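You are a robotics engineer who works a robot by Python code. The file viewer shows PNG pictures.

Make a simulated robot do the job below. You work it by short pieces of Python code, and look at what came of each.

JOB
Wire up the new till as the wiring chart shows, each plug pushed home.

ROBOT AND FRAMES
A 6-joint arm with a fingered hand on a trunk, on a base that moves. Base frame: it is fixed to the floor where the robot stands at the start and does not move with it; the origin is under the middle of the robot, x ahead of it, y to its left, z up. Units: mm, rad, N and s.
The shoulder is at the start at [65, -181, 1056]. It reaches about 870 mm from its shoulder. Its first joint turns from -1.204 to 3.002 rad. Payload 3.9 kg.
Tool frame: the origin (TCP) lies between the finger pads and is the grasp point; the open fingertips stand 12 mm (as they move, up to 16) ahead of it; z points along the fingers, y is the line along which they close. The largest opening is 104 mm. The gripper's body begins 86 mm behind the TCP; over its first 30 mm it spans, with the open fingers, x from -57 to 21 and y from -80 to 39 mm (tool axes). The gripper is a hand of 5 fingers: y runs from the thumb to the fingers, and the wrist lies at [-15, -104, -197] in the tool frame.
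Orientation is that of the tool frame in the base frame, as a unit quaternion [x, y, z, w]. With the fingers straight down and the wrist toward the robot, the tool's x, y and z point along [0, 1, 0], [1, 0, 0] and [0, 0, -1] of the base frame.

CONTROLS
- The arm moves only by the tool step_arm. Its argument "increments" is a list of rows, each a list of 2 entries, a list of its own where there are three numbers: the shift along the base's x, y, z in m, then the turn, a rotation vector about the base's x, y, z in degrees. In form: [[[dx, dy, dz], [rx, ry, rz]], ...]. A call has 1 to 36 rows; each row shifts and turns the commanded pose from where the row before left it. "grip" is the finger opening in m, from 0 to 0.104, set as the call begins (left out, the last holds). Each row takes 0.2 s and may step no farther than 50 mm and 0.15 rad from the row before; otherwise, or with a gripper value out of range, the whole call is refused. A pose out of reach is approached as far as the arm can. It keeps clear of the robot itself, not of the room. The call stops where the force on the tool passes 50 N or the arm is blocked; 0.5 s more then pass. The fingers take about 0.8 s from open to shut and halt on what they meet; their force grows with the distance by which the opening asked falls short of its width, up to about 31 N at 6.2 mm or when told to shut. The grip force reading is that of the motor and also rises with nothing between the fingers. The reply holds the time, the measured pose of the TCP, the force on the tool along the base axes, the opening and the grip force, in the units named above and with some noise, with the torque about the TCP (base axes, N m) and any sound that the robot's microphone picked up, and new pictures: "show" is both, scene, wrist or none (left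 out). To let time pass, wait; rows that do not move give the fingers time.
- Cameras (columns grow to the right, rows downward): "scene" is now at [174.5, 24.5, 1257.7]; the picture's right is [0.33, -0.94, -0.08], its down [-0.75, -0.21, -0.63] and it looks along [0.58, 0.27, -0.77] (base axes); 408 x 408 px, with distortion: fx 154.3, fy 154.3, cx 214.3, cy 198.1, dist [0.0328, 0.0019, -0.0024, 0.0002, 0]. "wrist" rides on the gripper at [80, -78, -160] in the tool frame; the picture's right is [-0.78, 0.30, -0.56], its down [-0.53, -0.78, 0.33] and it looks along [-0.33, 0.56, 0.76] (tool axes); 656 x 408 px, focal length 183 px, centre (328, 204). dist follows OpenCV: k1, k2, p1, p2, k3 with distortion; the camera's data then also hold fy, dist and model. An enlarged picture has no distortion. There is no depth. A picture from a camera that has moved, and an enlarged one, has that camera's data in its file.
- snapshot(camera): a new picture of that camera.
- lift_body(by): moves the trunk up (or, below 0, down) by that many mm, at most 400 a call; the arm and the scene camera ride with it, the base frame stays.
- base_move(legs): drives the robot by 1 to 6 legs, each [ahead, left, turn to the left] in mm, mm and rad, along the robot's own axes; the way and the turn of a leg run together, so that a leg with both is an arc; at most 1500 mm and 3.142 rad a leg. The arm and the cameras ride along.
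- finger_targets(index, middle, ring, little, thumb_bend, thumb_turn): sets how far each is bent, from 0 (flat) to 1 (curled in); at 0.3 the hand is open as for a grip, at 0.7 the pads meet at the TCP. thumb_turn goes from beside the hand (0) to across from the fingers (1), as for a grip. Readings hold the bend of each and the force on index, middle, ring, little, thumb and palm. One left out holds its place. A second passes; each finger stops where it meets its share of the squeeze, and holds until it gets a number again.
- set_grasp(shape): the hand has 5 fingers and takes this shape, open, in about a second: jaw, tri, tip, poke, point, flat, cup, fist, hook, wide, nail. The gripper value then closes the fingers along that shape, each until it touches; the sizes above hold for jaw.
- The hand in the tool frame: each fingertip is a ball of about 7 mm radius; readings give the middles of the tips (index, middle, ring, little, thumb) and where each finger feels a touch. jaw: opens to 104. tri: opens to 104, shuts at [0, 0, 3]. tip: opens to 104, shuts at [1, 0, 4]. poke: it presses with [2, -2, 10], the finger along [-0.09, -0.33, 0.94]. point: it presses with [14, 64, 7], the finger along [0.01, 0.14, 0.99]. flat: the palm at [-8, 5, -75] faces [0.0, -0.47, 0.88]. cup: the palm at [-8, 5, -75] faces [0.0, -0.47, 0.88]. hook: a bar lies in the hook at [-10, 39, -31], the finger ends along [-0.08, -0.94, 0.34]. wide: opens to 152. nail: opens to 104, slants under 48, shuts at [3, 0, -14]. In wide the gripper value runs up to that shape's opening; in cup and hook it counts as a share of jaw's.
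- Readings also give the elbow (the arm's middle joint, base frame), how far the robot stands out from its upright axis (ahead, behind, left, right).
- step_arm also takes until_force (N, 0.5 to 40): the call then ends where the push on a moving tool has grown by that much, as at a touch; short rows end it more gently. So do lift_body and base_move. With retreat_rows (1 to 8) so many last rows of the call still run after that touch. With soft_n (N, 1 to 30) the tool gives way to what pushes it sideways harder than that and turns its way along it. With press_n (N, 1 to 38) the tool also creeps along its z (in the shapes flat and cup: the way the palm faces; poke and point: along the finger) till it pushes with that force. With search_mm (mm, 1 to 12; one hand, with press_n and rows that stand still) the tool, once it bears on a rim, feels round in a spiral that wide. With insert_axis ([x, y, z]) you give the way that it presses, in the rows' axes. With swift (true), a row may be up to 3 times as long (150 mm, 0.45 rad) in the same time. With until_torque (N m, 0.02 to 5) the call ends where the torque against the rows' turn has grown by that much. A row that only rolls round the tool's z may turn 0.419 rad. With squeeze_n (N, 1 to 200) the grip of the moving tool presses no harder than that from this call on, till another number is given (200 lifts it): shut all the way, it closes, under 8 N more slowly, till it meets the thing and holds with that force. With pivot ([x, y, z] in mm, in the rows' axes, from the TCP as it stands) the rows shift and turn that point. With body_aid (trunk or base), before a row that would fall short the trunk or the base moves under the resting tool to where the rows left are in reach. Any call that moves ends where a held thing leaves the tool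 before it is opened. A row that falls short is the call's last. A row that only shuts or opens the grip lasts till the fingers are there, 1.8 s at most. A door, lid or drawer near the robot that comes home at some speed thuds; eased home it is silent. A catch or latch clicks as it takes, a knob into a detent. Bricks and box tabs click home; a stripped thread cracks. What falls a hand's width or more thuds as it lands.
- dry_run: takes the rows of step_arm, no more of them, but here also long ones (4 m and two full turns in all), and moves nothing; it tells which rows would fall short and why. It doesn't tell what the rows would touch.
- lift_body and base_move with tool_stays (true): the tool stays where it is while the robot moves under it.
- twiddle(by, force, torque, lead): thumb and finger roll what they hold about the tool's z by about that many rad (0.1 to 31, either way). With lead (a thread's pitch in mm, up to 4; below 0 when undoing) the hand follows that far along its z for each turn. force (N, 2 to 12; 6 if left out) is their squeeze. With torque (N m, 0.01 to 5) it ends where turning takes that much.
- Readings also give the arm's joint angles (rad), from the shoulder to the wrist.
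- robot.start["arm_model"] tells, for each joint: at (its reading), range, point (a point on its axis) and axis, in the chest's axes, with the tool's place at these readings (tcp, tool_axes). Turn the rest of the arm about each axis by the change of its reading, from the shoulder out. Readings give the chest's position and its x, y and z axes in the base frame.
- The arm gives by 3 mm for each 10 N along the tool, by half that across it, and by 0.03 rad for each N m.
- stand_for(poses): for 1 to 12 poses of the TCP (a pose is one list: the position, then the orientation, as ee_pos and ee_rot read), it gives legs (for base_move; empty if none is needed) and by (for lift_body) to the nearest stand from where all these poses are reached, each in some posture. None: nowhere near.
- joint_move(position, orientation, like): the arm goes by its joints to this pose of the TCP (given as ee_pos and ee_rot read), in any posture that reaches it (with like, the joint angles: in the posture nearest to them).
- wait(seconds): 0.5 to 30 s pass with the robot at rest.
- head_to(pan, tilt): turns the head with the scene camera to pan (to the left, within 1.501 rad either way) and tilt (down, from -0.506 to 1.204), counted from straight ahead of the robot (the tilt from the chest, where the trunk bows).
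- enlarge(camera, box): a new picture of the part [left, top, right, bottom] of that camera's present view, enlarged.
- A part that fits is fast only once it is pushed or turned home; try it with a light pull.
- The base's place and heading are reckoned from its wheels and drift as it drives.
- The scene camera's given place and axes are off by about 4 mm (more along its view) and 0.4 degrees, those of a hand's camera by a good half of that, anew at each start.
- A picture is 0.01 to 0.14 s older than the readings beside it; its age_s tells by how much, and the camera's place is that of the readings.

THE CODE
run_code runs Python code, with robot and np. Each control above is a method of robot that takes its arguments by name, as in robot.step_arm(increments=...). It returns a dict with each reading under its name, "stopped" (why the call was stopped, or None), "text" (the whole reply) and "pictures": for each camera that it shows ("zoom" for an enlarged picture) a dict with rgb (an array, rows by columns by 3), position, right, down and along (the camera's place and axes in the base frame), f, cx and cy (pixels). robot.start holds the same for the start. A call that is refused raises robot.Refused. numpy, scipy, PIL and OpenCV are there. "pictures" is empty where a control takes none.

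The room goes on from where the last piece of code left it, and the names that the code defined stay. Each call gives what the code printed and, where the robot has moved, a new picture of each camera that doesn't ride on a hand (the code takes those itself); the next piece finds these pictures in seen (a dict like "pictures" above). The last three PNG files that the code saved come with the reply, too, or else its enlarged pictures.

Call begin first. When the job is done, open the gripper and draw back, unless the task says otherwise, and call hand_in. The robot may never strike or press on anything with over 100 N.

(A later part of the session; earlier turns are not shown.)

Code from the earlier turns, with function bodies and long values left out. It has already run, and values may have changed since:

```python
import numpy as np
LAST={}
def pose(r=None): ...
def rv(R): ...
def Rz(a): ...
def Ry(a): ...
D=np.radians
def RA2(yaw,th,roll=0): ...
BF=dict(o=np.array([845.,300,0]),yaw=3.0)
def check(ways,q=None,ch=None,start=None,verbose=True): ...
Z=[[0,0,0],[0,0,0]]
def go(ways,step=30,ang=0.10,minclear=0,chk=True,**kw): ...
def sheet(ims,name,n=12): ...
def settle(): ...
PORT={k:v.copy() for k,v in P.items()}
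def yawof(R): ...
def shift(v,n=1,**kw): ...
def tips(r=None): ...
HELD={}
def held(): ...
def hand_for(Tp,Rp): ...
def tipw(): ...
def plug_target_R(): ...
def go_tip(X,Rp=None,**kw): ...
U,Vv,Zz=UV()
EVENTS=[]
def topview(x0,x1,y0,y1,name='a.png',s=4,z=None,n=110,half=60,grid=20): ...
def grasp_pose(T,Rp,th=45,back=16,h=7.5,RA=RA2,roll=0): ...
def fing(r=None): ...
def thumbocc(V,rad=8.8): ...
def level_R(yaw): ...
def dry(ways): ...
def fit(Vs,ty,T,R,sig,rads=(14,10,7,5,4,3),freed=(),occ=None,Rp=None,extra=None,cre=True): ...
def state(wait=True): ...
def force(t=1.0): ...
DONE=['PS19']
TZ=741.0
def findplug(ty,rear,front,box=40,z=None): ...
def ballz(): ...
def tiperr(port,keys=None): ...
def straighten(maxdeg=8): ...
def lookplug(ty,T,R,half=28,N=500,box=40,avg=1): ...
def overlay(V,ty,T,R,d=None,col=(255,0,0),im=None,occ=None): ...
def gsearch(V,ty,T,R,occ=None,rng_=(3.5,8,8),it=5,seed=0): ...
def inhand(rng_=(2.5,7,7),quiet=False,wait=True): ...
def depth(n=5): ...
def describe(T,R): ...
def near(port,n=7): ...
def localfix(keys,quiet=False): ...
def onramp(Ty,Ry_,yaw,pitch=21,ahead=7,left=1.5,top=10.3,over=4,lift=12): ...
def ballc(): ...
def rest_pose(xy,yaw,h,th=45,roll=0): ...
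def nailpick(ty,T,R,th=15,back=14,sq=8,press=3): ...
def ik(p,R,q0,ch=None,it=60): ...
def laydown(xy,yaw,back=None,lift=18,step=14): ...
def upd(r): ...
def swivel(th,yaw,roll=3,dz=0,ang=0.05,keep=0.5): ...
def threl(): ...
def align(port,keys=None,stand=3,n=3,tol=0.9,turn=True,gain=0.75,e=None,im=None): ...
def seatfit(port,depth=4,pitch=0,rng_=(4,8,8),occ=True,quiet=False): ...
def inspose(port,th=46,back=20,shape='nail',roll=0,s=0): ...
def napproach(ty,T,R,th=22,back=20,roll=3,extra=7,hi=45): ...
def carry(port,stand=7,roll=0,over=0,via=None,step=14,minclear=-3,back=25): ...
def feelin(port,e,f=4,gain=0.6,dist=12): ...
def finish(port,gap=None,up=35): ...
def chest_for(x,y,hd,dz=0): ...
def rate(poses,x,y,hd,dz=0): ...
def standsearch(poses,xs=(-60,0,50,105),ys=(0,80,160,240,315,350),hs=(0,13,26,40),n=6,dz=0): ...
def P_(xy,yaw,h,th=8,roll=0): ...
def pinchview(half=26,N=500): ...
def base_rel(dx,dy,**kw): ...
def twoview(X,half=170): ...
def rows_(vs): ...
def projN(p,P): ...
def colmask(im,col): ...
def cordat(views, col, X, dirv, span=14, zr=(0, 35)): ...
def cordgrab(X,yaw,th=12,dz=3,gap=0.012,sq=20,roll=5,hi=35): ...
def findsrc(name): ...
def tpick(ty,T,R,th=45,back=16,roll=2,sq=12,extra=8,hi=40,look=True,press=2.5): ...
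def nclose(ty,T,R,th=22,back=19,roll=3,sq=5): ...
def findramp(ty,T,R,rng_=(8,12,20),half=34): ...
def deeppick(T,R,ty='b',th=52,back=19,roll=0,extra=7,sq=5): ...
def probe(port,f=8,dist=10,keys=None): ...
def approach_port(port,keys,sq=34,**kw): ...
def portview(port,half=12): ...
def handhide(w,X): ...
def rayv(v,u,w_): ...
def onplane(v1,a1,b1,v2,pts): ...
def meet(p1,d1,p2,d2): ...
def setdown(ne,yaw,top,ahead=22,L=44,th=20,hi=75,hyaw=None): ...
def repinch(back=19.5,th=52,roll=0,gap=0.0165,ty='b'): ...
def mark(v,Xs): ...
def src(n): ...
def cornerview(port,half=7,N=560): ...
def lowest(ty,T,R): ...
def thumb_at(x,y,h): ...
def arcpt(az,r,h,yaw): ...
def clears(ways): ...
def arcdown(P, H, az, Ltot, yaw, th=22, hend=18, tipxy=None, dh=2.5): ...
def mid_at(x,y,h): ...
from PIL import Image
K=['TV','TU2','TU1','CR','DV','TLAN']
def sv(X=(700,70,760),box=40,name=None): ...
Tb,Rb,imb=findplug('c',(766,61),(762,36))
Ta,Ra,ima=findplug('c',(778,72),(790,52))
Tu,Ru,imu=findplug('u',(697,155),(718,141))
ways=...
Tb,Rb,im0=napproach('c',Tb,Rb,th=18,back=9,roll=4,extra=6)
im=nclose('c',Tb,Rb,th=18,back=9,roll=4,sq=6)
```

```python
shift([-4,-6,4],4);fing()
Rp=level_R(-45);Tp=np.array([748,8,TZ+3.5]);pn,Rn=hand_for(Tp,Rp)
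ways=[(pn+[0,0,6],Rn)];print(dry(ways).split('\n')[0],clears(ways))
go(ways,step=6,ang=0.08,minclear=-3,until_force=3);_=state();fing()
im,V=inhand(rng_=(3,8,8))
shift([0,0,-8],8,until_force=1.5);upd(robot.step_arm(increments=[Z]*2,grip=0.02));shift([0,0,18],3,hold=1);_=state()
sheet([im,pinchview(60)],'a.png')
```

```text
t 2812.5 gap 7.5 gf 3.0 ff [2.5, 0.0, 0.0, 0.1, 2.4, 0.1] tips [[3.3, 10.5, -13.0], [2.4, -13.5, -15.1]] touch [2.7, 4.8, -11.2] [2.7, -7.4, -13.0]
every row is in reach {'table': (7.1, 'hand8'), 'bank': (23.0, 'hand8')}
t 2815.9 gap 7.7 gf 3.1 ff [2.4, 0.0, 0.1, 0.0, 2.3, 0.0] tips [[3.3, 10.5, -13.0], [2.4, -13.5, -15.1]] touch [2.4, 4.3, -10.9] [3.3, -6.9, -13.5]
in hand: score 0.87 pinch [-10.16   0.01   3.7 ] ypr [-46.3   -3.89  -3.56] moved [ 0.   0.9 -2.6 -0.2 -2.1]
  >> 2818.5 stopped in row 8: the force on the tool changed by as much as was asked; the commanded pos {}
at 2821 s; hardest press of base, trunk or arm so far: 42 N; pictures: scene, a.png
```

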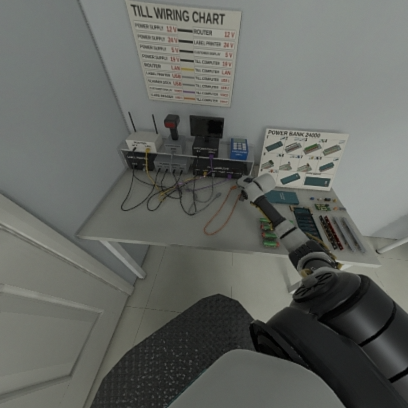

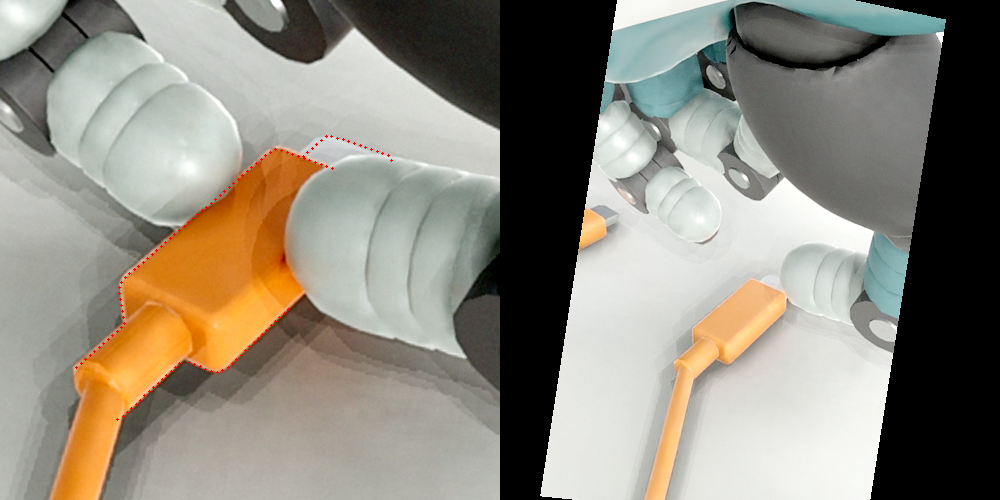

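```python
shift([0,0,25],2)
pg,Rg=grasp_pose(Ta,Ra,22,13,7.5,RA2,4)
go([(pg+[-8,0,45],Rg)],step=20,minclear=3);settle();_=state()
Ta,Ra,ima=findplug('c',(Ta-Ra[:,0]*25.8)[:2],Ta[:2])
Ta,Ra,im0=napproach('c',Ta,Ra,th=22,back=13,roll=4,extra=7)
im=nclose('c',Ta,Ra,th=22,back=13,roll=4,sq=6)
shift([-3,0,8],4);fing();im2,V=inhand()
sheet([im0,im,im2],'a.png');print(ballz(),threl())
```

```text
plug [792.2   51.7  744.03] yaw -52.9 [-1.83 -0.88 -0.16 -0.    0.02  0.07]
check: clear (-0.1, 'hand8', 'table') margin 0.88 q6 0.89 q [ 0.54  0.48  0.    1.18  0.19 -0.89 -0.19]
refit [ 0.04  1.94 -0.04 -0.    0.   -0.  ]
plug [793.75  52.82 743.99] ypr [-52.96   0.87  -0.2 ] axis height front/mid/rear [3.0, 3.2, 3.4]
before descent [-15.21  -0.81   7.64]
  >> 2829.9 stopped in row 6: the force on the tool changed by as much as was asked; the commanded pos {}
at touch [-15.51  -0.68   4.05]
t 2832.3 gap 7.4 gf 6.1 ff [5.6, 0.0, 0.1, 0.0, 6.5, 0.0] tips [[3.8, 9.1, -13.9], [3.4, -12.6, -15.0]] touch [0.7, 4.0, -8.9] [1.6, -7.8, -11.8]
ball z [9.2, 8.9] [-15.74  -1.93   5.45]
in hand: score 0.83 pinch [-13.15  -0.59   4.77] ypr [-50.45   0.35  -1.96] moved [-1.6  0.9 -0.5  3.  -2.1]
t 2834.0 gap 6.8 gf 6.1 ff [4.8, 0.0, 0.1, 0.1, 4.7, 0.1] tips [[3.6, 10.1, -12.9], [3.4, -12.6, -15.0]] touch [0.9, 4.1, -9.2] [2.3, -8.2, -9.7]
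in hand: score 0.90 pinch [-12.06   0.32   4.69] ypr [-50.82  -3.5   -3.49] moved [ 0.1  1.4 -4.   0.  -2.4]
[13.3, 13.8] 18.572606189930525
at 2834 s; hardest press of base, trunk or arm so far: 42 N; pictures: scene, a.png
```

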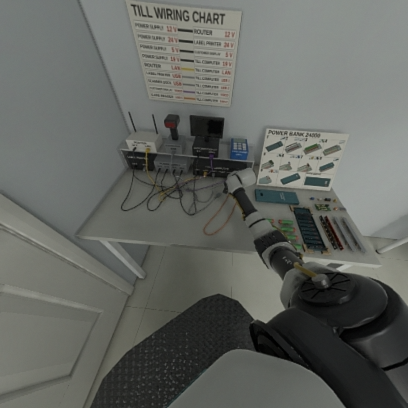

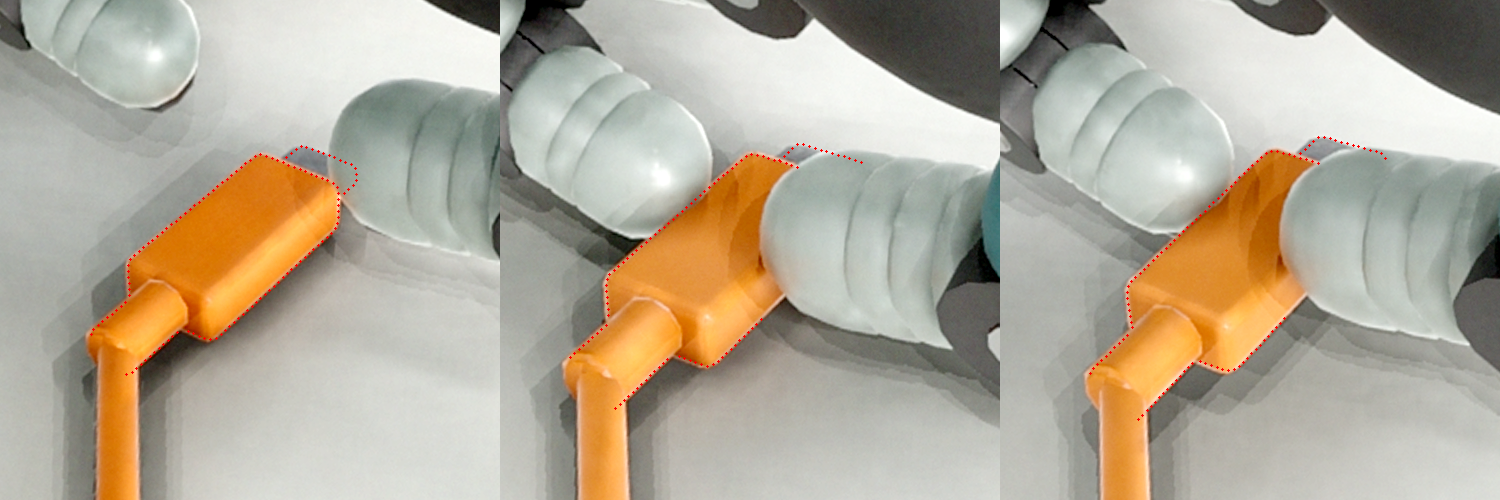

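```python
def onprop(Tu,Ru,yaw=None,dist=30,pitch=11):
    yaw=yawof(Ru) if yaw is None else yaw;Rp=Rz(D(yaw))@Ry(D(pitch));a=Rz(D(yaw))[:,0]
    return np.r_[Tu[:2],TZ+3.6]+a*dist,Rp
Tp,Rp=onprop(Tu,Ru,yaw=-28,pitch=6);pn,Rn=hand_for(Tp,Rp);p0,R0=pose()
ways=[(p0+[0,0,25],R0),(pn+[0,0,32],Rn),(pn+[0,0,14],Rn)];print(dry(ways+[(pn,Rn)]).split('\n')[0],clears(ways+[(pn,Rn)]))
go(ways,step=8,ang=0.08,minclear=-3,until_force=3);settle();_=state();fing()
im,V=inhand(rng_=(3,8,8))
Tu,Ru,imu=findplug('u',(Tu-Ru[:,0]*25.6)[:2],Tu[:2])
sheet([im,imu,pinchview(60)],'a.png');print(held()[0])
```

```text
every row is in reach {'table': (2.6, 'hand8')}
t 2841.1 gap 6.8 gf 6.0 ff [4.7, 0.0, 0.0, 0.0, 4.6, 0.1] tips [[3.6, 10.1, -12.9], [3.4, -12.6, -15.0]] touch [1.0, 3.5, -9.1] [1.9, -8.3, -10.6]
in hand: score 0.86 pinch [-12.     0.38   5.02] ypr [-29.24   3.96   1.46] moved [-0.1  0.3 -0.9 -0.6  0.1]
plug [716.16 141.23 745.27] yaw -33.9 [-1.45 -0.99  0.32  0.01  0.    0.01]
[741.57 127.85 758.26]
at 2842 s; hardest press of base, trunk or arm so far: 42 N; pictures: scene, a.png
```

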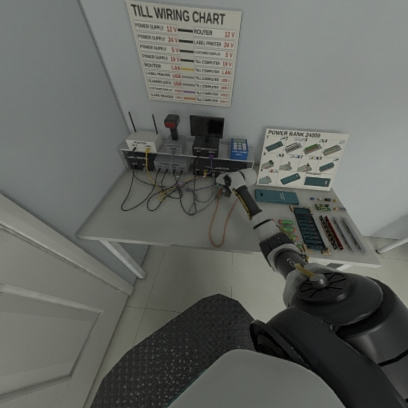

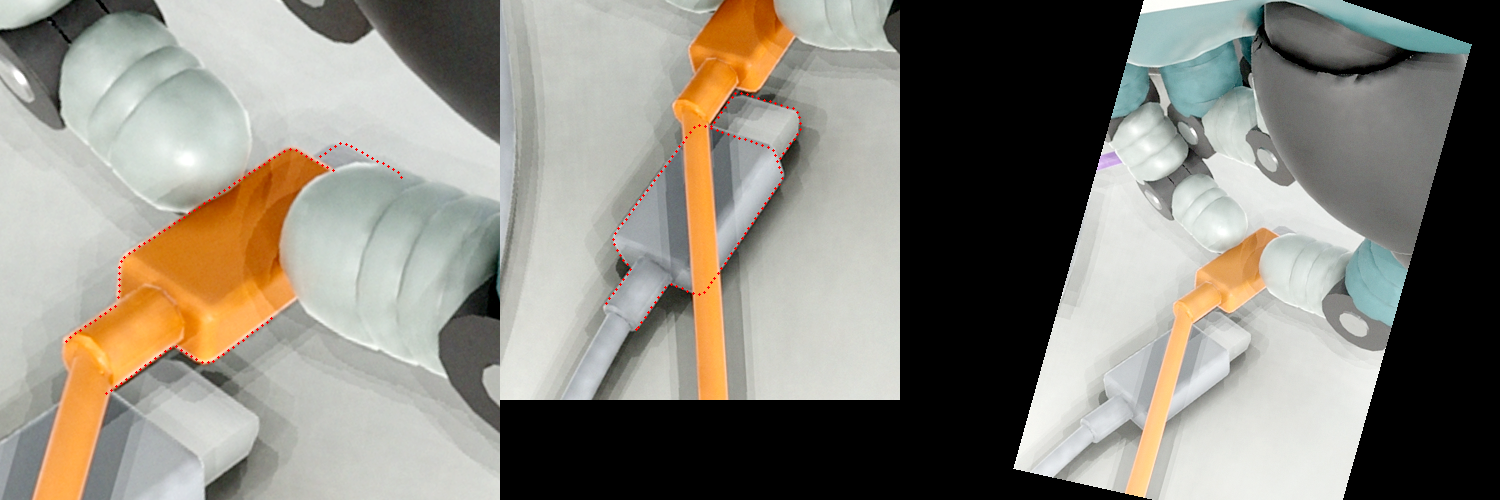

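```python
shift([0.5,-0.5,-13],13,until_force=1.5);_=state();fing();im,V=inhand(rng_=(3,8,8));T,R=held();describe(T,R);print(ballz())
upd(robot.step_arm(increments=[Z]*3,grip=0.021));shift([0,0,16],4,hold=1);_=state()
V=lookplug('c',T,R);oc=thumbocc(V);T0,R0,sc,b=gsearch(V,'c',T,R,oc,(3,6,6));print(sc,b)
T,R,_,x=fit(V,'c',T0,R0,[1,1,.3,.03,.03,.03],occ=oc);describe(T,R)
sheet([im,overlay(V,'c',T,R),pinchview(50)],'a.png')
```

```text
t 2845.0 gap 6.8 gf 5.7 ff [5.4, 0.0, 0.0, 0.0, 5.3, 0.0] tips [[3.6, 10.1, -12.9], [3.4, -12.6, -15.0]] touch [1.5, 4.6, -9.6] [2.2, -7.5, -9.5]
in hand: score 0.91 pinch [-13.7   -0.33   4.93] ypr [-28.99  15.42   2.17] moved [ 0.1 -2.8 10.7 -1.5  1.8]
plug [743.08 127.23 744.38] ypr [-28.99  15.42   2.17] axis height front/mid/rear [3.4, 7.4, 10.2]
[12.1, 11.4]
0.9568581206209352 [-0.33 -1.28  3.86  0.89 -1.89]
plug [743.91 128.22 743.46] ypr [-28.18  18.86  -1.95] axis height front/mid/rear [2.5, 7.3, 10.8]
at 2849 s; hardest press of base, trunk or arm so far: 42 N; pictures: scene, a.png
```

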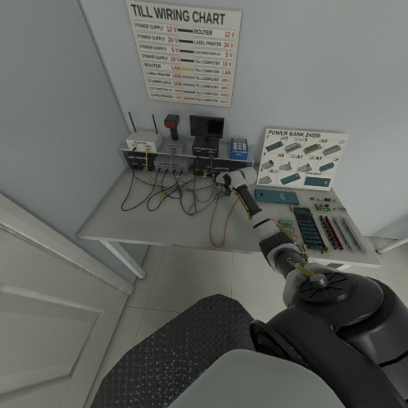

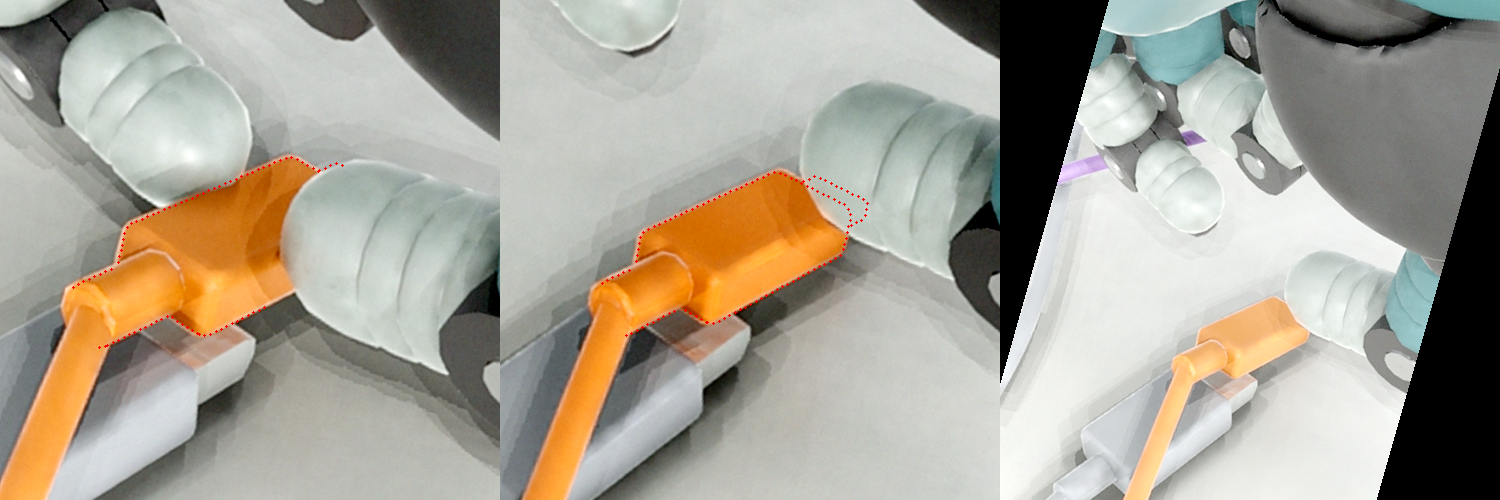

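```python
shift([0,0,30],3)
im0=tpick('c',T,R,th=47,back=16,roll=4,sq=6,extra=8,press=2.0)
d=depth(2);im1,V=inhand(rng_=(3,6,8));print(threl())
sheet([im0,im1,pinchview(35)],'a.png')
```

```text
plug [742.44 127.86 743.66] ypr [-28.71  18.    -2.47] axis height front/mid/rear [2.7, 7.3, 10.6]
  >> 2858.0 stopped in row 8: the force on the tool changed by as much as was asked; the commanded pos {}
t 2859.8 gap 7.4 gf 6.3 ff [6.3, 0.1, 0.1, 0.0, 6.2, 0.1] tips [[0.8, 9.2, 4.5], [0.4, -12.1, 2.1]] touch [0.9, 5.3, 3.7] [0.2, -6.6, 3.2]
balls [8.7, 9.6]
touch [[1.4, 5.3, 3.8], [0.0, -6.6, 3.4]] depth [-0.37  1.33] mean 0.48 gf 6.0
in hand: score 0.85 pinch [-17.1   -0.19   0.62] ypr [-28.73  17.31  -2.74] moved [-0.4 -0.2 -0.7  0.5 -0.5]
46.30463934743078
at 2861 s; hardest press of base, trunk or arm so far: 42 N; pictures: scene, a.png
```

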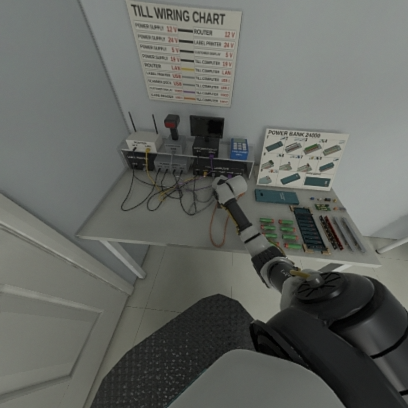

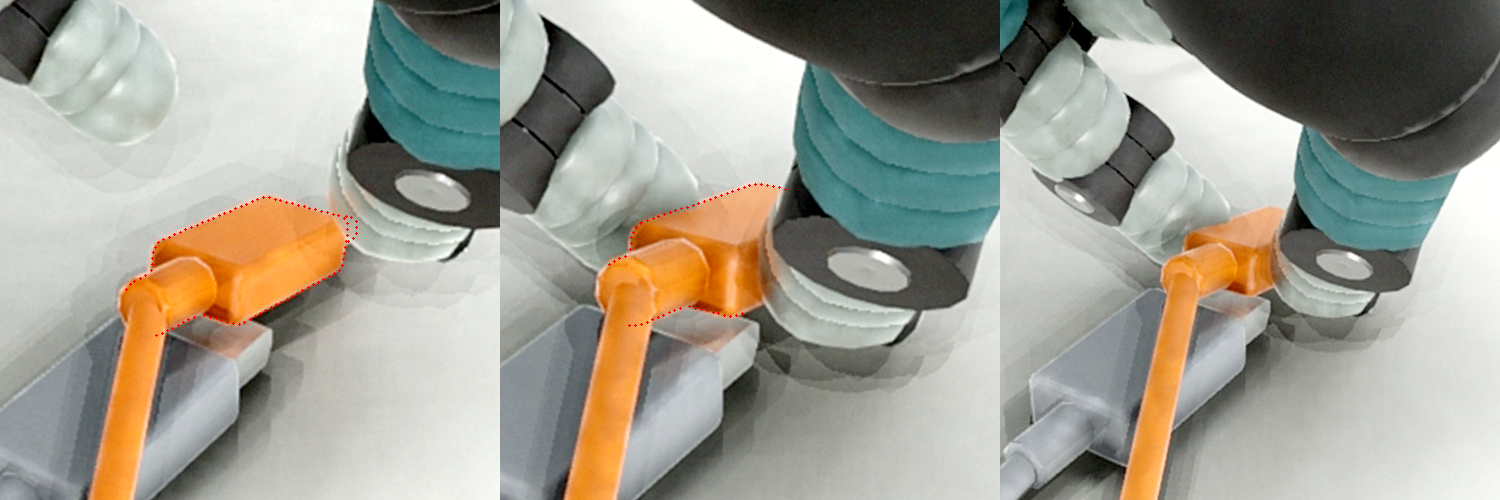

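```python
upd(robot.step_arm(increments=[Z]*3,grip=0.0,squeeze_n=12));fing()
shift([0,0,10],4);upd(robot.step_arm(increments=[Z]*3,grip=0.0,squeeze_n=16));d=depth(2)
im1,V=inhand();print(threl());fing()
sheet([im1,pinchview(35)],'a.png')
pn,Rn=hand_for(PORT['TC']-U*(6.5+40),plug_target_R());pf,Rf=hand_for(PORT['TC'],plug_target_R());p0,R0=pose()
ways=[(p0+[0,0,10],R0),(pn,Rn)];print(dry(ways+[(pf,Rf)]).split('\n')[0],clears(ways),clears(ways+[(pf,Rf)]))
```

```text
t 2862.1 gap 5.3 gf 12.0 ff [11.7, 0.0, 0.1, 0.0, 11.6, 0.1] tips [[0.7, 9.1, 3.9], [0.4, -12.1, 2.1]] touch [1.5, 4.5, 3.4] [0.1, -6.9, 2.4]
touch [[1.8, 5.2, 3.5], [-0.0, -7.3, 2.9]] depth [-0.42  1.1 ] mean 0.34 gf 16.2
in hand: score 0.74 pinch [-13.3   -0.84   0.8 ] ypr [-13.44  27.19   1.78] moved [-0.2  0.6  8.7 12.2 -0.1]
57.94054444405397
t 2865.3 gap 4.7 gf 16.0 ff [15.2, 0.1, 0.1, 0.0, 15.1, 0.0] tips [[2.9, 8.5, 4.0], [1.0, -11.4, 3.1]] touch [1.8, 4.9, 4.0] [1.0, -7.0, 2.7]
every row is in reach {'table': (12.6, 'cam'), 'bank': (37.8, 'hand7'), 'batt': (34.7, 'cam')} {'table': (12.5, 'cam'), 'lower': (13.6, 'hand12'), 'shelf': (28.7, 'hand11'), 'upper': (36.2, 'hand6'), 'board': (50.6, 'hand7'), 'bank': (29.1, 'cam')}
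at 2865 s; hardest press of base, trunk or arm so far: 42 N; pictures: scene, a.png
```

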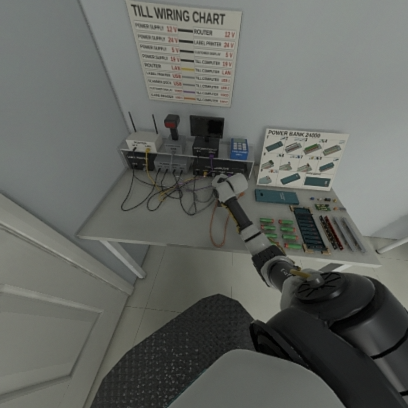

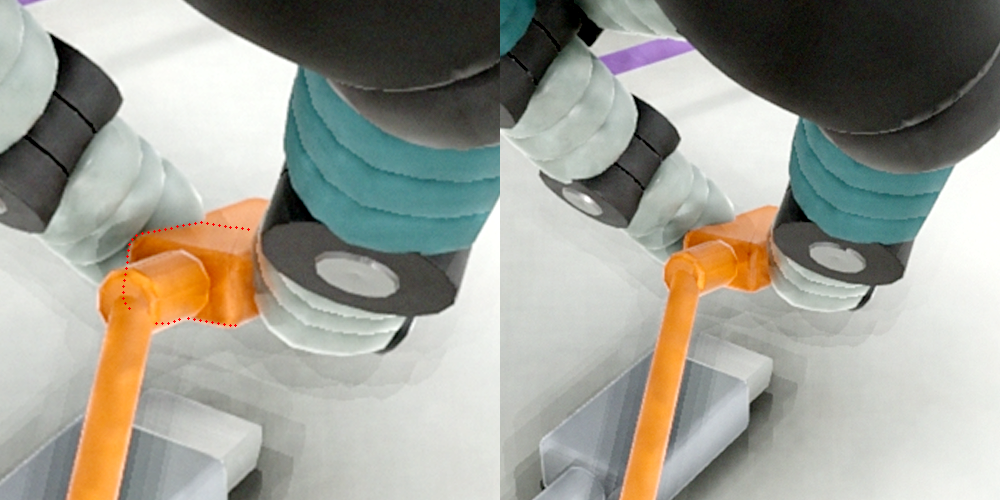

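```python
src('gsearch');src('prep');src('fit')
def reseed(th,back,roll=4,dz=0.5,yaw=0):
    HELD['R']=RA2(0,th,roll).T@Rz(D(yaw));HELD['T']=tips().mean(0)-HELD['R']@np.array([-back,0,dz])
reseed(46.3,17.1)
T,R=held();_=state();V=lookplug('c',T,R,half=24,box=34);im0=overlay(V,'c',T,R)
im1,V=inhand(rng_=(1.2,3,3));print(threl())
sheet([im0,im1,V['rgb']],'a.png')
```

```text
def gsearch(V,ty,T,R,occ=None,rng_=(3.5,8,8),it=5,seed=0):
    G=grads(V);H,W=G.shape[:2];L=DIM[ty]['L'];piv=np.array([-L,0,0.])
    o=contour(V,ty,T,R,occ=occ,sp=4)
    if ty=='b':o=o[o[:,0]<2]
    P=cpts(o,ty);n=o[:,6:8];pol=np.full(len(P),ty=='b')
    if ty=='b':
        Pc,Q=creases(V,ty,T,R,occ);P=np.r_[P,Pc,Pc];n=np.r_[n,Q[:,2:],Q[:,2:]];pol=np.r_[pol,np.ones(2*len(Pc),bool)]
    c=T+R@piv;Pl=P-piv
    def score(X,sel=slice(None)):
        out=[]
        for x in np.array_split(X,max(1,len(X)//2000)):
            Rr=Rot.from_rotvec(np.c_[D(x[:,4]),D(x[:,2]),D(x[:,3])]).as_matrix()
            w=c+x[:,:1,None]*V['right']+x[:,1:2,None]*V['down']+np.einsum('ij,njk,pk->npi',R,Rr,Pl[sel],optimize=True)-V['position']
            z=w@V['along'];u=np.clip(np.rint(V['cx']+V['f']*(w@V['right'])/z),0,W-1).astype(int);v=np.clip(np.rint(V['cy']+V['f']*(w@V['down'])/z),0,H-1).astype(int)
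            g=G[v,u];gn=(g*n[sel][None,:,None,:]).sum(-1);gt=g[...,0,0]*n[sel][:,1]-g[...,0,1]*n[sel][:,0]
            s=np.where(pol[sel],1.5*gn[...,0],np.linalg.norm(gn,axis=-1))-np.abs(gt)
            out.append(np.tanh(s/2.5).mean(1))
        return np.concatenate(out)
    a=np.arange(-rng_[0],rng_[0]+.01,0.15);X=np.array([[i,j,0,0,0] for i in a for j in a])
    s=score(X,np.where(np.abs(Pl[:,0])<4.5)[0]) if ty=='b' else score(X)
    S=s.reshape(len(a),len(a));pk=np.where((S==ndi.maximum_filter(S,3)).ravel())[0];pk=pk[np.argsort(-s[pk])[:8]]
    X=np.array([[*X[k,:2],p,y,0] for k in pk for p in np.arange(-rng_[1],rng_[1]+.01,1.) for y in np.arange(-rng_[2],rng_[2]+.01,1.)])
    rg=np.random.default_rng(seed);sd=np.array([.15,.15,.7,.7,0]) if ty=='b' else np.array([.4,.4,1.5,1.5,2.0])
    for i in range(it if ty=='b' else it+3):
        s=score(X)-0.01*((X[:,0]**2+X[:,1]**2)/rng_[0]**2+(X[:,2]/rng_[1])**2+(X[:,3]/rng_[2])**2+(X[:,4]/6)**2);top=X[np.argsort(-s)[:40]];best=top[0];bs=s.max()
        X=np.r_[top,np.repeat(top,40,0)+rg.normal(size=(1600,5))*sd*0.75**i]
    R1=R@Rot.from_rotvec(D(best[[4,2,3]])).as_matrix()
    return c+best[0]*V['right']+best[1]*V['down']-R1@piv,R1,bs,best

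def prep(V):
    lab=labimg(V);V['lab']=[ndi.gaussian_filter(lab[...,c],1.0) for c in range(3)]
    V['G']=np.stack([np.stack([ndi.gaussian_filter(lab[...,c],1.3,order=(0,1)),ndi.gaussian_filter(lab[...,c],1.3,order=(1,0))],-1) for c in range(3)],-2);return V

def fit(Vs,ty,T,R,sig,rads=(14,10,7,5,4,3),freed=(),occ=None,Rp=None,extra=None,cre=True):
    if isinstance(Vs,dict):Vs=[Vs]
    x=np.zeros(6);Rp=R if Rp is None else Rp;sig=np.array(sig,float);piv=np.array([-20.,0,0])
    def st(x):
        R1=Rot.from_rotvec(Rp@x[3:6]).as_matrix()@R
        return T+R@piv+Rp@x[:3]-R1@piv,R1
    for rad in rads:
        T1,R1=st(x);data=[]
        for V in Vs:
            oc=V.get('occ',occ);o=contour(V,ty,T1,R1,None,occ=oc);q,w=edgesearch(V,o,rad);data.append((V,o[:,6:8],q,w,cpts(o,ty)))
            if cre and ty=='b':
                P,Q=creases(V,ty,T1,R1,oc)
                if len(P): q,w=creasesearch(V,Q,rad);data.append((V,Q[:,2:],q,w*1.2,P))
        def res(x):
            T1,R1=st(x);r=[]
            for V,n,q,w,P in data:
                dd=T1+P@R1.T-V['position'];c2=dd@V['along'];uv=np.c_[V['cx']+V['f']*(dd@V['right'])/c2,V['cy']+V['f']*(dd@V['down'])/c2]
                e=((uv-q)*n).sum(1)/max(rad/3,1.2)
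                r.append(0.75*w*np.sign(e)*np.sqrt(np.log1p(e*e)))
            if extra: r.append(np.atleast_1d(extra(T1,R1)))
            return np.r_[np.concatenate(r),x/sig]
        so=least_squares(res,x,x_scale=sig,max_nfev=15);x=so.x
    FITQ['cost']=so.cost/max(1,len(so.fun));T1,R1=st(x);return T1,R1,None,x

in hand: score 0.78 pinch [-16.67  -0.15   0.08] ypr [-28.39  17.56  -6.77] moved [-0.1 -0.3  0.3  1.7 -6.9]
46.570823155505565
at 2866 s; hardest press of base, trunk or arm so far: 42 N; pictures: scene, a.png
```

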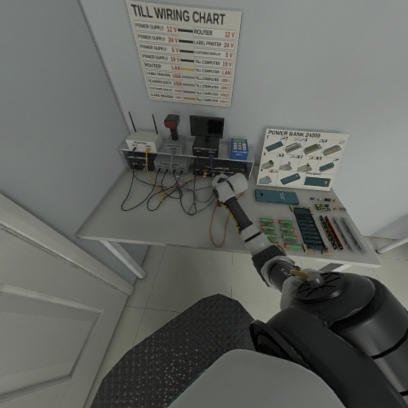

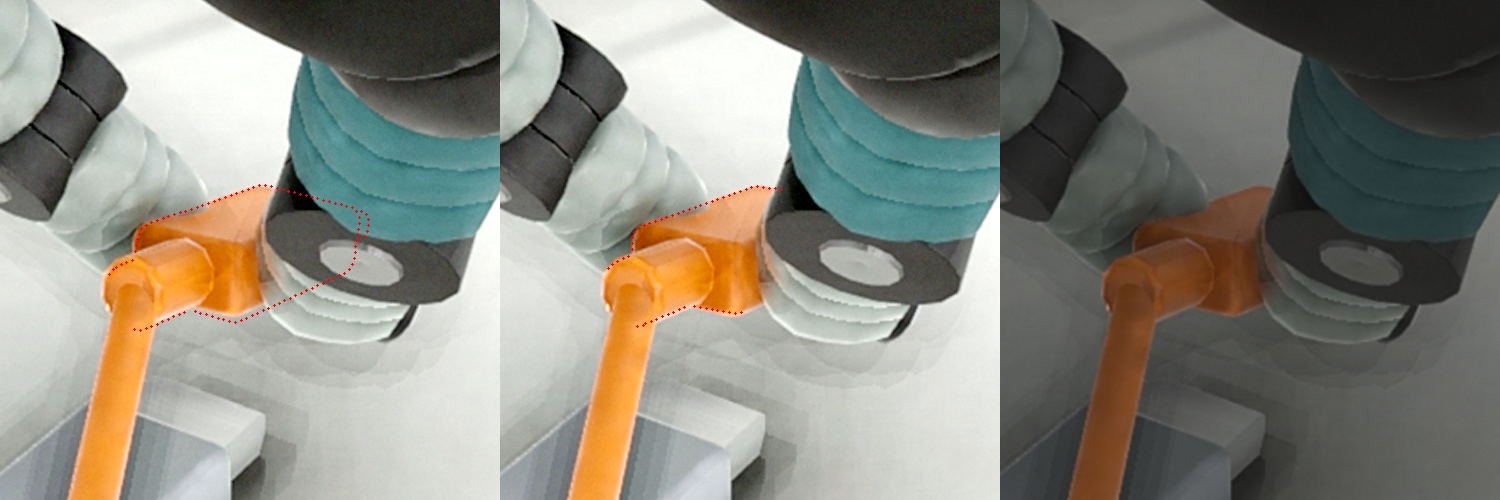

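```python
inhand.__defaults__=((1.5,3.5,3.5),False,True)
pn,Rn=hand_for(PORT['TC']-U*(6.5+40),plug_target_R());p0,R0=pose()
ways=[(p0+[0,0,12],R0),(pn+[0,0,4],Rn)];print(clears(ways))
go(ways,step=10,ang=0.08,minclear=0,until_force=4);settle();im,V=inhand();fing()
carry('TC',stand=8,step=8,minclear=0)
im2,e=tiperr('TC',keys=K);print(threl())
sheet([im,im2]+cornerview('TC')[1:],'a.png')
```

```text
{'table': (33.7, 'hand8'), 'board': (58.1, 'hand8'), 'bank': (32.3, 'hand7'), 'batt': (30.5, 'cam')}
in hand: score 0.82 pinch [-16.18  -0.15   0.43] ypr [ 3.43 -0.58  3.48] moved [ 0.2  0.7 -0.9  1.5 -0.2]
t 2873.1 gap 4.6 gf 15.8 ff [16.5, 0.1, 0.0, 0.0, 16.5, 0.0] tips [[2.9, 8.5, 4.0], [1.2, -12.2, 2.9]] touch [1.9, 4.1, 4.8] [2.3, -7.3, 2.7]
t 2875.2 gap 4.6 gf 16.2 ff [16.4, 0.0, 0.0, 0.0, 16.4, 0.1] tips [[2.9, 8.5, 4.0], [1.2, -12.2, 2.9]] touch [1.8, 5.4, 4.5] [2.4, -7.3, 2.5]
in hand: score 0.84 pinch [-15.98  -0.04   0.41] ypr [2.42 0.1  0.95] moved [-0.2  0.1 -0.  -0.8 -0.1]
  local ['TU2', 'TU1*', 'DV*', 'TLAN*'] [ 0.72 -0.31  0.38] rms 0.32
  tip error [-8.17  1.29 -2.32]
46.254551071586334
at 2876 s; hardest press of base, trunk or arm so far: 42 N; pictures: scene, a.png
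```

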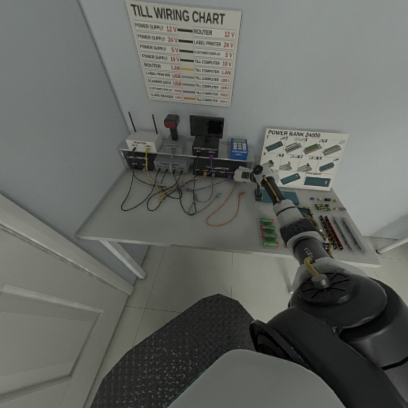

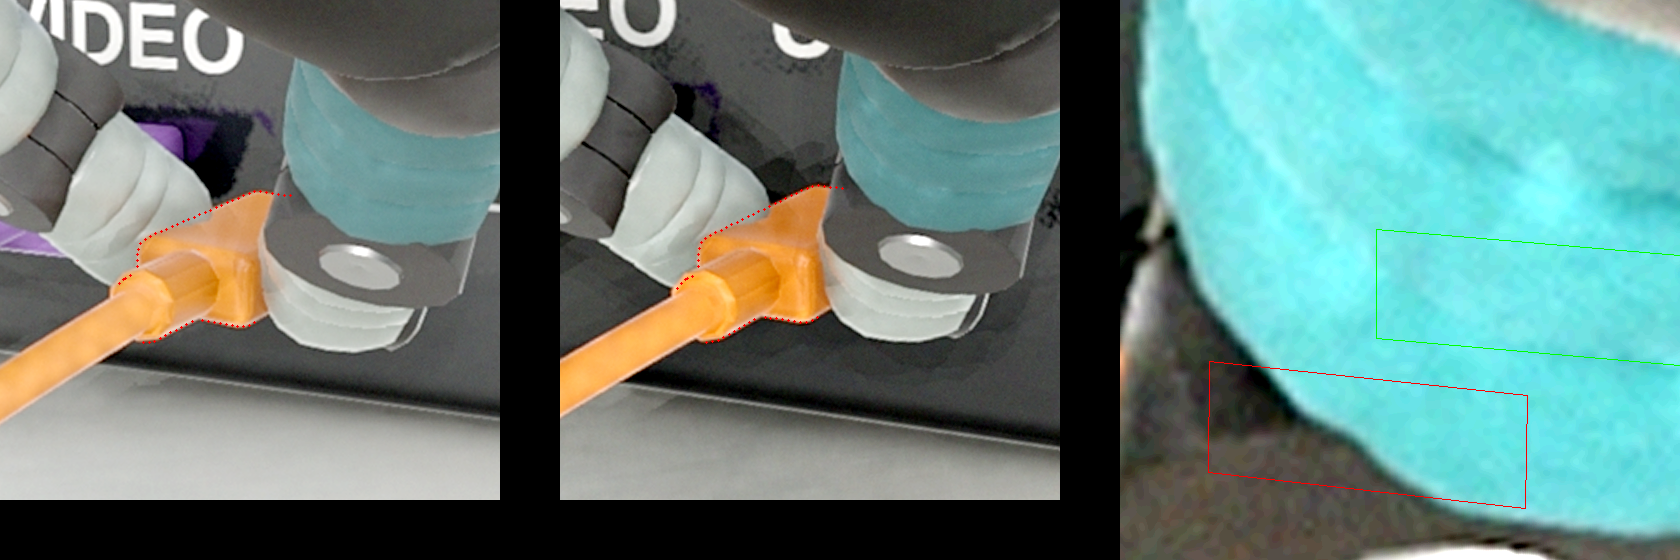

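```python
im,e=align('TC',keys=K,stand=2.5,n=3,e=e,im=im2,gain=0.8,tol=0.7);fing()
n0=len(EVENTS)
im2,e=feelin('TC',e,f=3.5,gain=0.6,dist=10);fing();print(EVENTS[n0:])
sheet([im,im2],'a.png')
```

```text
in hand: score 0.83 pinch [-15.86  -0.04   0.4 ] ypr [ 1.75 -1.83  0.93] moved [-0.1  0.3 -1.3 -0.6 -0.4]
  local ['TU2', 'TU1*', 'DV*', 'TLAN*'] [0.05 0.14 0.35] rms 0.28
  tip error [-1.85  0.65  0.13]
t 2877.1 gap 4.6 gf 16.1 ff [16.6, 0.0, 0.1, 0.1, 16.3, 0.1] tips [[2.9, 8.5, 4.0], [1.2, -12.2, 2.9]] touch [2.1, 5.3, 3.7] [1.8, -7.3, 3.4]
  >> 2879.9 stopped in row 7: the force on the tool changed by as much as was asked; the commanded pos {}
  moved [ 2.47 -0.7   0.45] -> depth by hand 0.6 force [-1.04  0.92  0.58] base [-0.22  0.34 -0.19]
in hand: score 0.84 pinch [-16.19   0.04   0.21] ypr [ 3.06 -2.73  1.47] moved [-0.1  0.3 -0.7  1.3 -0.2]
  local ['TU2', 'TU1*', 'TLAN*', 'T19*'] [0.28 0.84 1.13] rms 0.37
  tip error [ 0.11 -0.11 -0.02]
t 2881.0 gap 4.6 gf 16.0 ff [17.1, 0.0, 0.0, 0.0, 15.9, 0.0] tips [[2.9, 8.5, 4.0], [2.3, -11.9, 2.6]] touch [2.2, 5.1, 3.9] [1.8, -6.7, 2.9]
[(2879.9, 'stopped in row 7: the force on the tool changed by as much as was asked; the commanded pos', {})]
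at 2881 s; hardest press of base, trunk or arm so far: 42 N; pictures: scene, a.png
```

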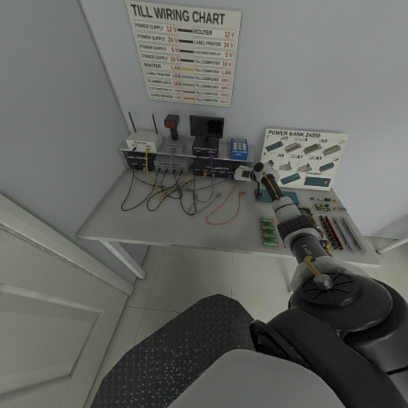

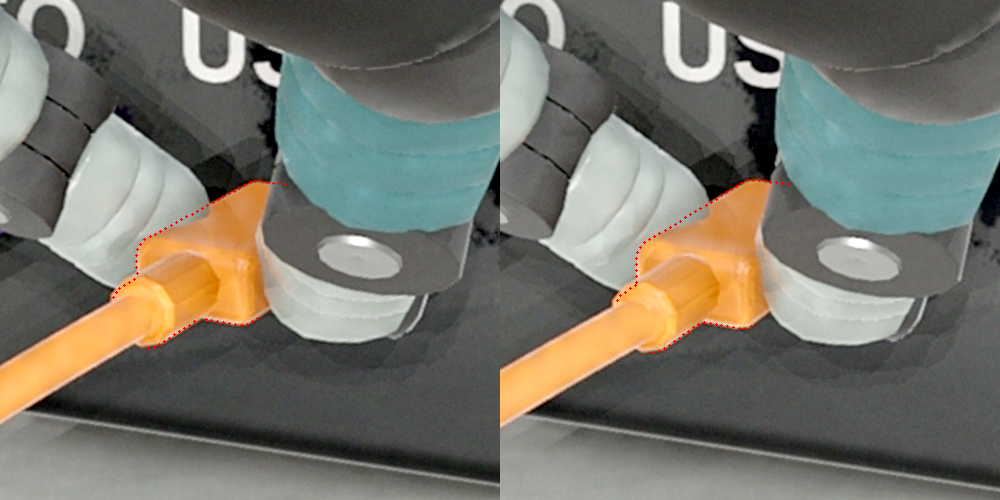

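```python
n0=len(EVENTS)
shift(Vv*0.4+Zz*0.5,1)
im,e=probe('TC',f=6,dist=7,keys=K);print(EVENTS[n0:])
sheet([im],'a.png')
```

```text
>> 2883.4 stopped in row 8: the force on the tool changed by as much as was asked; the commanded pos {}
moved [ 1.63  0.81 -0.26] [-3.38  0.88  0.07]
in hand: score 0.82 pinch [-15.58  -0.04   0.13] ypr [-0.69 -1.63  5.42] moved [-1.   0.3  1.  -3.7  3. ]
  local ['TU2', 'TU1*', 'DV*', 'TLAN*'] [0.27 0.37 0.19] rms 0.30
  tip error [ 0.89 -0.46  0.18]
t 2884.6 gap 4.7 gf 16.5 ff [16.8, 0.0, 0.0, 0.0, 16.0, 0.0] tips [[2.9, 8.5, 4.0], [3.1, -12.1, 3.1]] touch [2.8, 4.8, 3.8] [2.7, -7.0, 3.7]
[(2883.4, 'stopped in row 8: the force on the tool changed by as much as was asked; the commanded pos', {})]
at 2885 s; hardest press of base, trunk or arm so far: 42 N; pictures: scene, a.png
```

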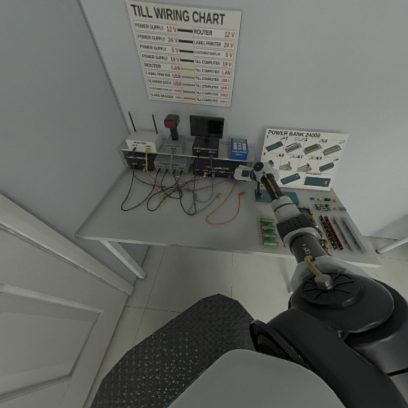

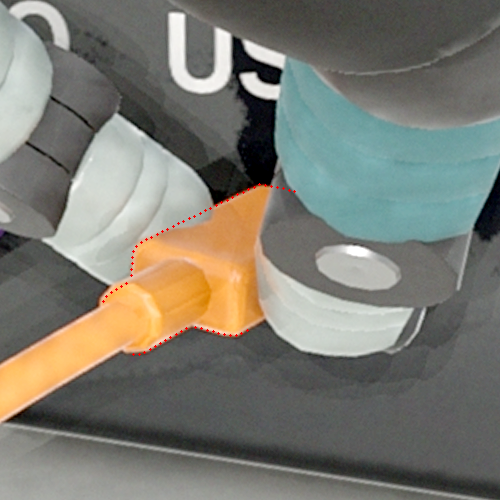

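```python
def tap(port,dy,dz,keys,f=3,turn=True):
    shift(-U*3.5,3,hold=1);im,e=tiperr(port,keys)
    Rp=straighten(6);ang=np.degrees(np.linalg.norm(rv(Rp@held()[1].T)))
    X=tipw()-U*(e[0]+2.5)-0.9*(Vv*(e[1]-dy)+Zz*(e[2]-dz))
    go_tip(X,Rp if (turn and ang>2.5) else held()[1],chk=False,step=4,ang=0.04);upd(robot.step_arm(increments=[Z]))
    im,e0=tiperr(port,keys);p0=pose()[0];f0=force(0.5)
    shift(U*9,12,until_force=f);F=force(0.6);_=state(False);mv=(pose()[0]-p0)@Rz(D(BF['yaw']))
    im,e=tiperr(port,keys)
    print('TAP',dy,dz,'start',e0,'hand depth %.1f'%(e0[0]+mv[0]),'end',e,'F',F-f0);return im,e
im,e=tap('TC',0.3,1.4,K)
ims=[im]
if e[0]<2: im,e=tap('TC',0.3,-1.3,K);ims.append(im)
sheet(ims,'a.png');fing()
```

```text
in hand: score 0.85 pinch [-15.59   0.23   0.06] ypr [ 2.33  1.36 -0.71] moved [ 1.2 -1.5  3.4  2.9 -6.1]
  local ['TU2', 'TU1*', 'DV*', 'TLAN*'] [ 0.2  -0.57  0.6 ] rms 0.32
  tip error [ 0.53 -0.54  0.18]
in hand: score 0.82 pinch [-15.94   0.18   0.44] ypr [ 2.15 -0.32  1.05] moved [-0.3  0.6 -1.6  0.2 -1.3]
  local ['TU2', 'TU1*', 'DV*', 'TLAN*'] [-1.08  1.04  0.2 ] rms 0.21
  tip error [-3.39  1.16  1.12]
  >> 2890.5 stopped in row 9: the force on the tool changed by as much as was asked; the commanded pos {}
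in hand: score 0.86 pinch [-16.52   0.11   0.11] ypr [1.13 2.43 3.56] moved [-0.5 -0.1  2.9 -1.2  2.8]
  local ['TU2', 'TU1*', 'DV*', 'TLAN*'] [0.46 0.26 1.32] rms 0.28
  tip error [ 0.26 -0.04 -0.06]
TAP 0.3 1.4 start [-3.39  1.16  1.12] hand depth 2.0 end [ 0.26 -0.04 -0.06] F [-0.5   0.28 -0.32]
in hand: score 0.84 pinch [-16.68   0.13   0.06] ypr [0.85 0.04 3.44] moved [ 0.1  0.3 -2.1 -0.1 -1.1]
  local ['TU2', 'TU1*', 'DV*', 'TLAN*'] [0.93 0.46 0.62] rms 0.34
  tip error [-2.22 -0.02  0.58]
in hand: score 0.83 pinch [-16.66   0.11   0.08] ypr [ 2.45 -0.19 -0.03] moved [-0.1  0.1 -0.2  0.2 -0.9]
  local ['TU2', 'TU1*', 'DV*', 'TLAN*'] [ 0.26 -0.77  1.02] rms 0.31
  tip error [-3.32  0.79 -0.79]
  >> 2897.9 stopped in row 9: the force on the tool changed by as much as was asked; the commanded pos {}
in hand: score 0.84 pinch [-16.01  -0.04   0.21] ypr [ 4.24  0.83 -1.77] moved [ 0.2 -0.5  1.   1.8 -1.6]
  local ['TU2', 'TU1*', 'DV*', 'TLAN*'] [ 1.37 -0.21 -0.23] rms 0.39
  tip error [ 0.14  0.77 -0.21]
TAP 0.3 -1.3 start [-3.32  0.79 -0.79] hand depth 1.3 end [ 0.14  0.77 -0.21] F [-1.14  0.01 -0.11]
t 2899.0 gap 4.5 gf 15.8 ff [16.5, 0.1, 0.1, 0.0, 16.3, 0.0] tips [[2.9, 8.5, 4.0], [1.0, -11.8, 3.5]] touch [2.7, 5.0, 4.7] [1.4, -7.1, 3.1]
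at 2899 s; hardest press of base, trunk or arm so far: 42 N; pictures: scene, a.png
```

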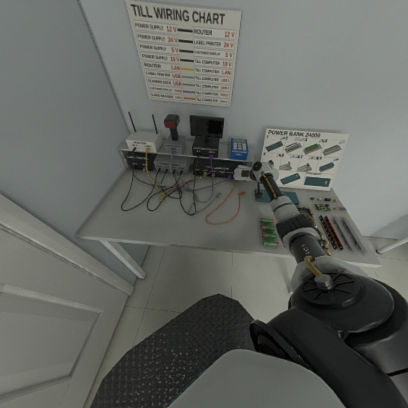

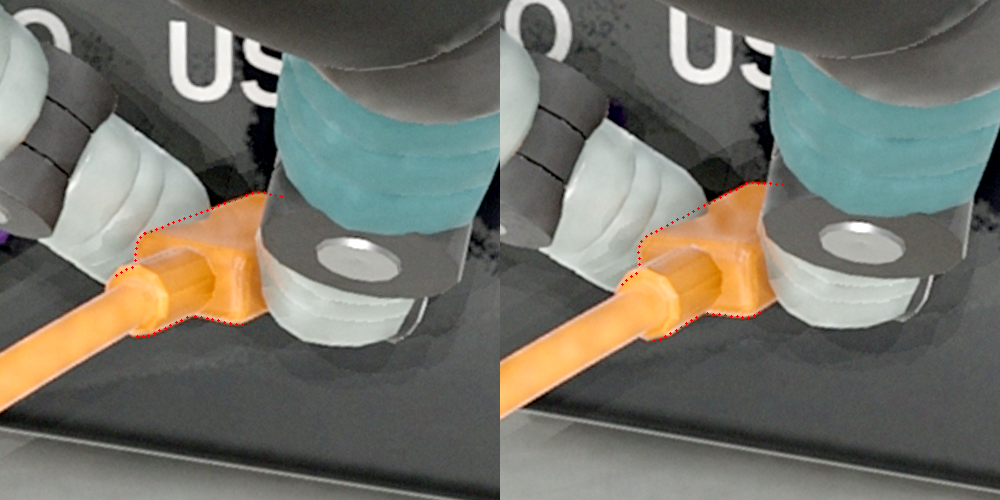

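```python
n0=len(EVENTS)
shift(-Vv*0.3+Zz*0.2,1)
r=shift(U*10,12,until_force=10);print(r['wrist_force']);fing();print(EVENTS[n0:])
im,e=tiperr('TC',K);print(np.array(LAST['mean force'])@Rz(D(BF['yaw'])))
sheet([im],'a.png')
```

```text
>> 2902.2 stopped in row 11: the force on the tool changed by as much as was asked; the commanded po {}
[-5.5, 0.0, 0.1]
t 2902.2 gap 4.7 gf 16.4 ff [16.9, 0.0, 0.0, 0.0, 16.4, 0.0] tips [[2.9, 8.5, 4.0], [2.4, -12.0, 3.0]] touch [3.3, 5.0, 4.0] [2.4, -7.2, 3.0]
[(2902.2, 'stopped in row 11: the force on the tool changed by as much as was asked; the commanded po', {})]
in hand: score 0.82 pinch [-15.67  -0.18   0.25] ypr [ 3.49 -3.09 -0.12] moved [-0.6  1.2 -3.7 -1.3  0.6]
  local ['TU2', 'TU1*', 'DV*', 'TLAN*'] [0.53 0.39 0.58] rms 0.30
  tip error [2.43 0.12 0.04]
[-5.12  0.43  0.4 ]
at 2903 s; hardest press of base, trunk or arm so far: 42 N; pictures: scene, a.png
```

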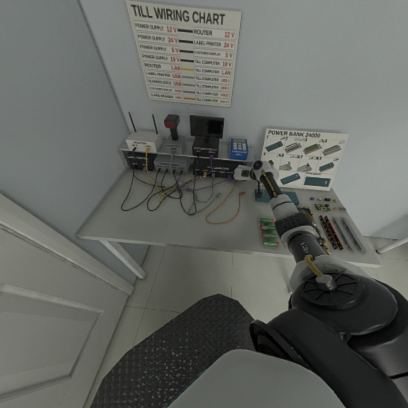

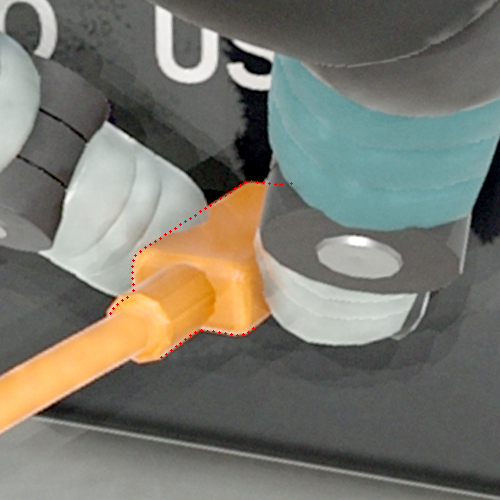

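```python
n0=len(EVENTS)
upd(robot.step_arm(increments=[Z]*2,grip=0.0,squeeze_n=20))
r=shift(U*10+Zz*1.6,12,until_force=9);print(r['wrist_force']);fing();print(EVENTS[n0:])
im,e=tiperr('TC',K);print(np.array(LAST['mean force'])@Rz(D(BF['yaw'])))
sheet([im],'a.png')
```

```text
>> 2905.9 stopped in row 10: the force on the tool changed by as much as was asked; the commanded po {'heard': 'snap'}
[-3.6, -0.7, -0.1]
t 2905.9 gap 4.8 gf 20.1 ff [20.1, 0.1, 0.0, 0.1, 21.0, 0.0] tips [[1.1, 9.5, 3.8], [-0.2, -12.0, 3.0]] touch [1.0, 5.3, 3.9] [-0.1, -6.3, 3.4]
[(2905.9, 'stopped in row 10: the force on the tool changed by as much as was asked; the commanded po', {'heard': 'snap'})]
in hand: score 0.83 pinch [-14.34  -0.03   0.2 ] ypr [ 1.28 -0.5   0.17] moved [ 0.3 -1.9  2.4 -2.7  0. ]
  local ['TU2', 'TU1*', 'DV*', 'TLAN*'] [-0.19  0.82  0.14] rms 0.29
  tip error [ 4.25 -0.38  0.1 ]
[-3.01 -1.16 -0.41]
at 2906 s; hardest press of base, trunk or arm so far: 42 N; pictures: scene, a.png
```

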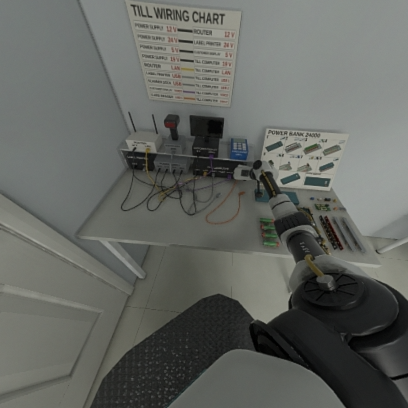

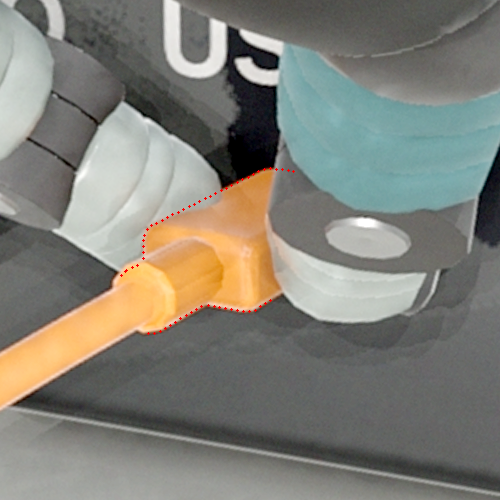

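```python
ims=finish('TC');sheet(ims+[sv((800,70,760),26)],'a.png');print(DONE)
```

```text
unloaded [-1.83 -0.12 -0.59]
['PS19', 'PS24', 'P24', 'PS12', 'T19', 'TLAN', 'TU1', 'PS5', 'PUSB', 'R12', 'RLAN', 'TV', 'D5', 'DV', 'SUSB', 'TC']
at 2912 s; hardest press of base, trunk or arm so far: 42 N; pictures: scene, a.png
```

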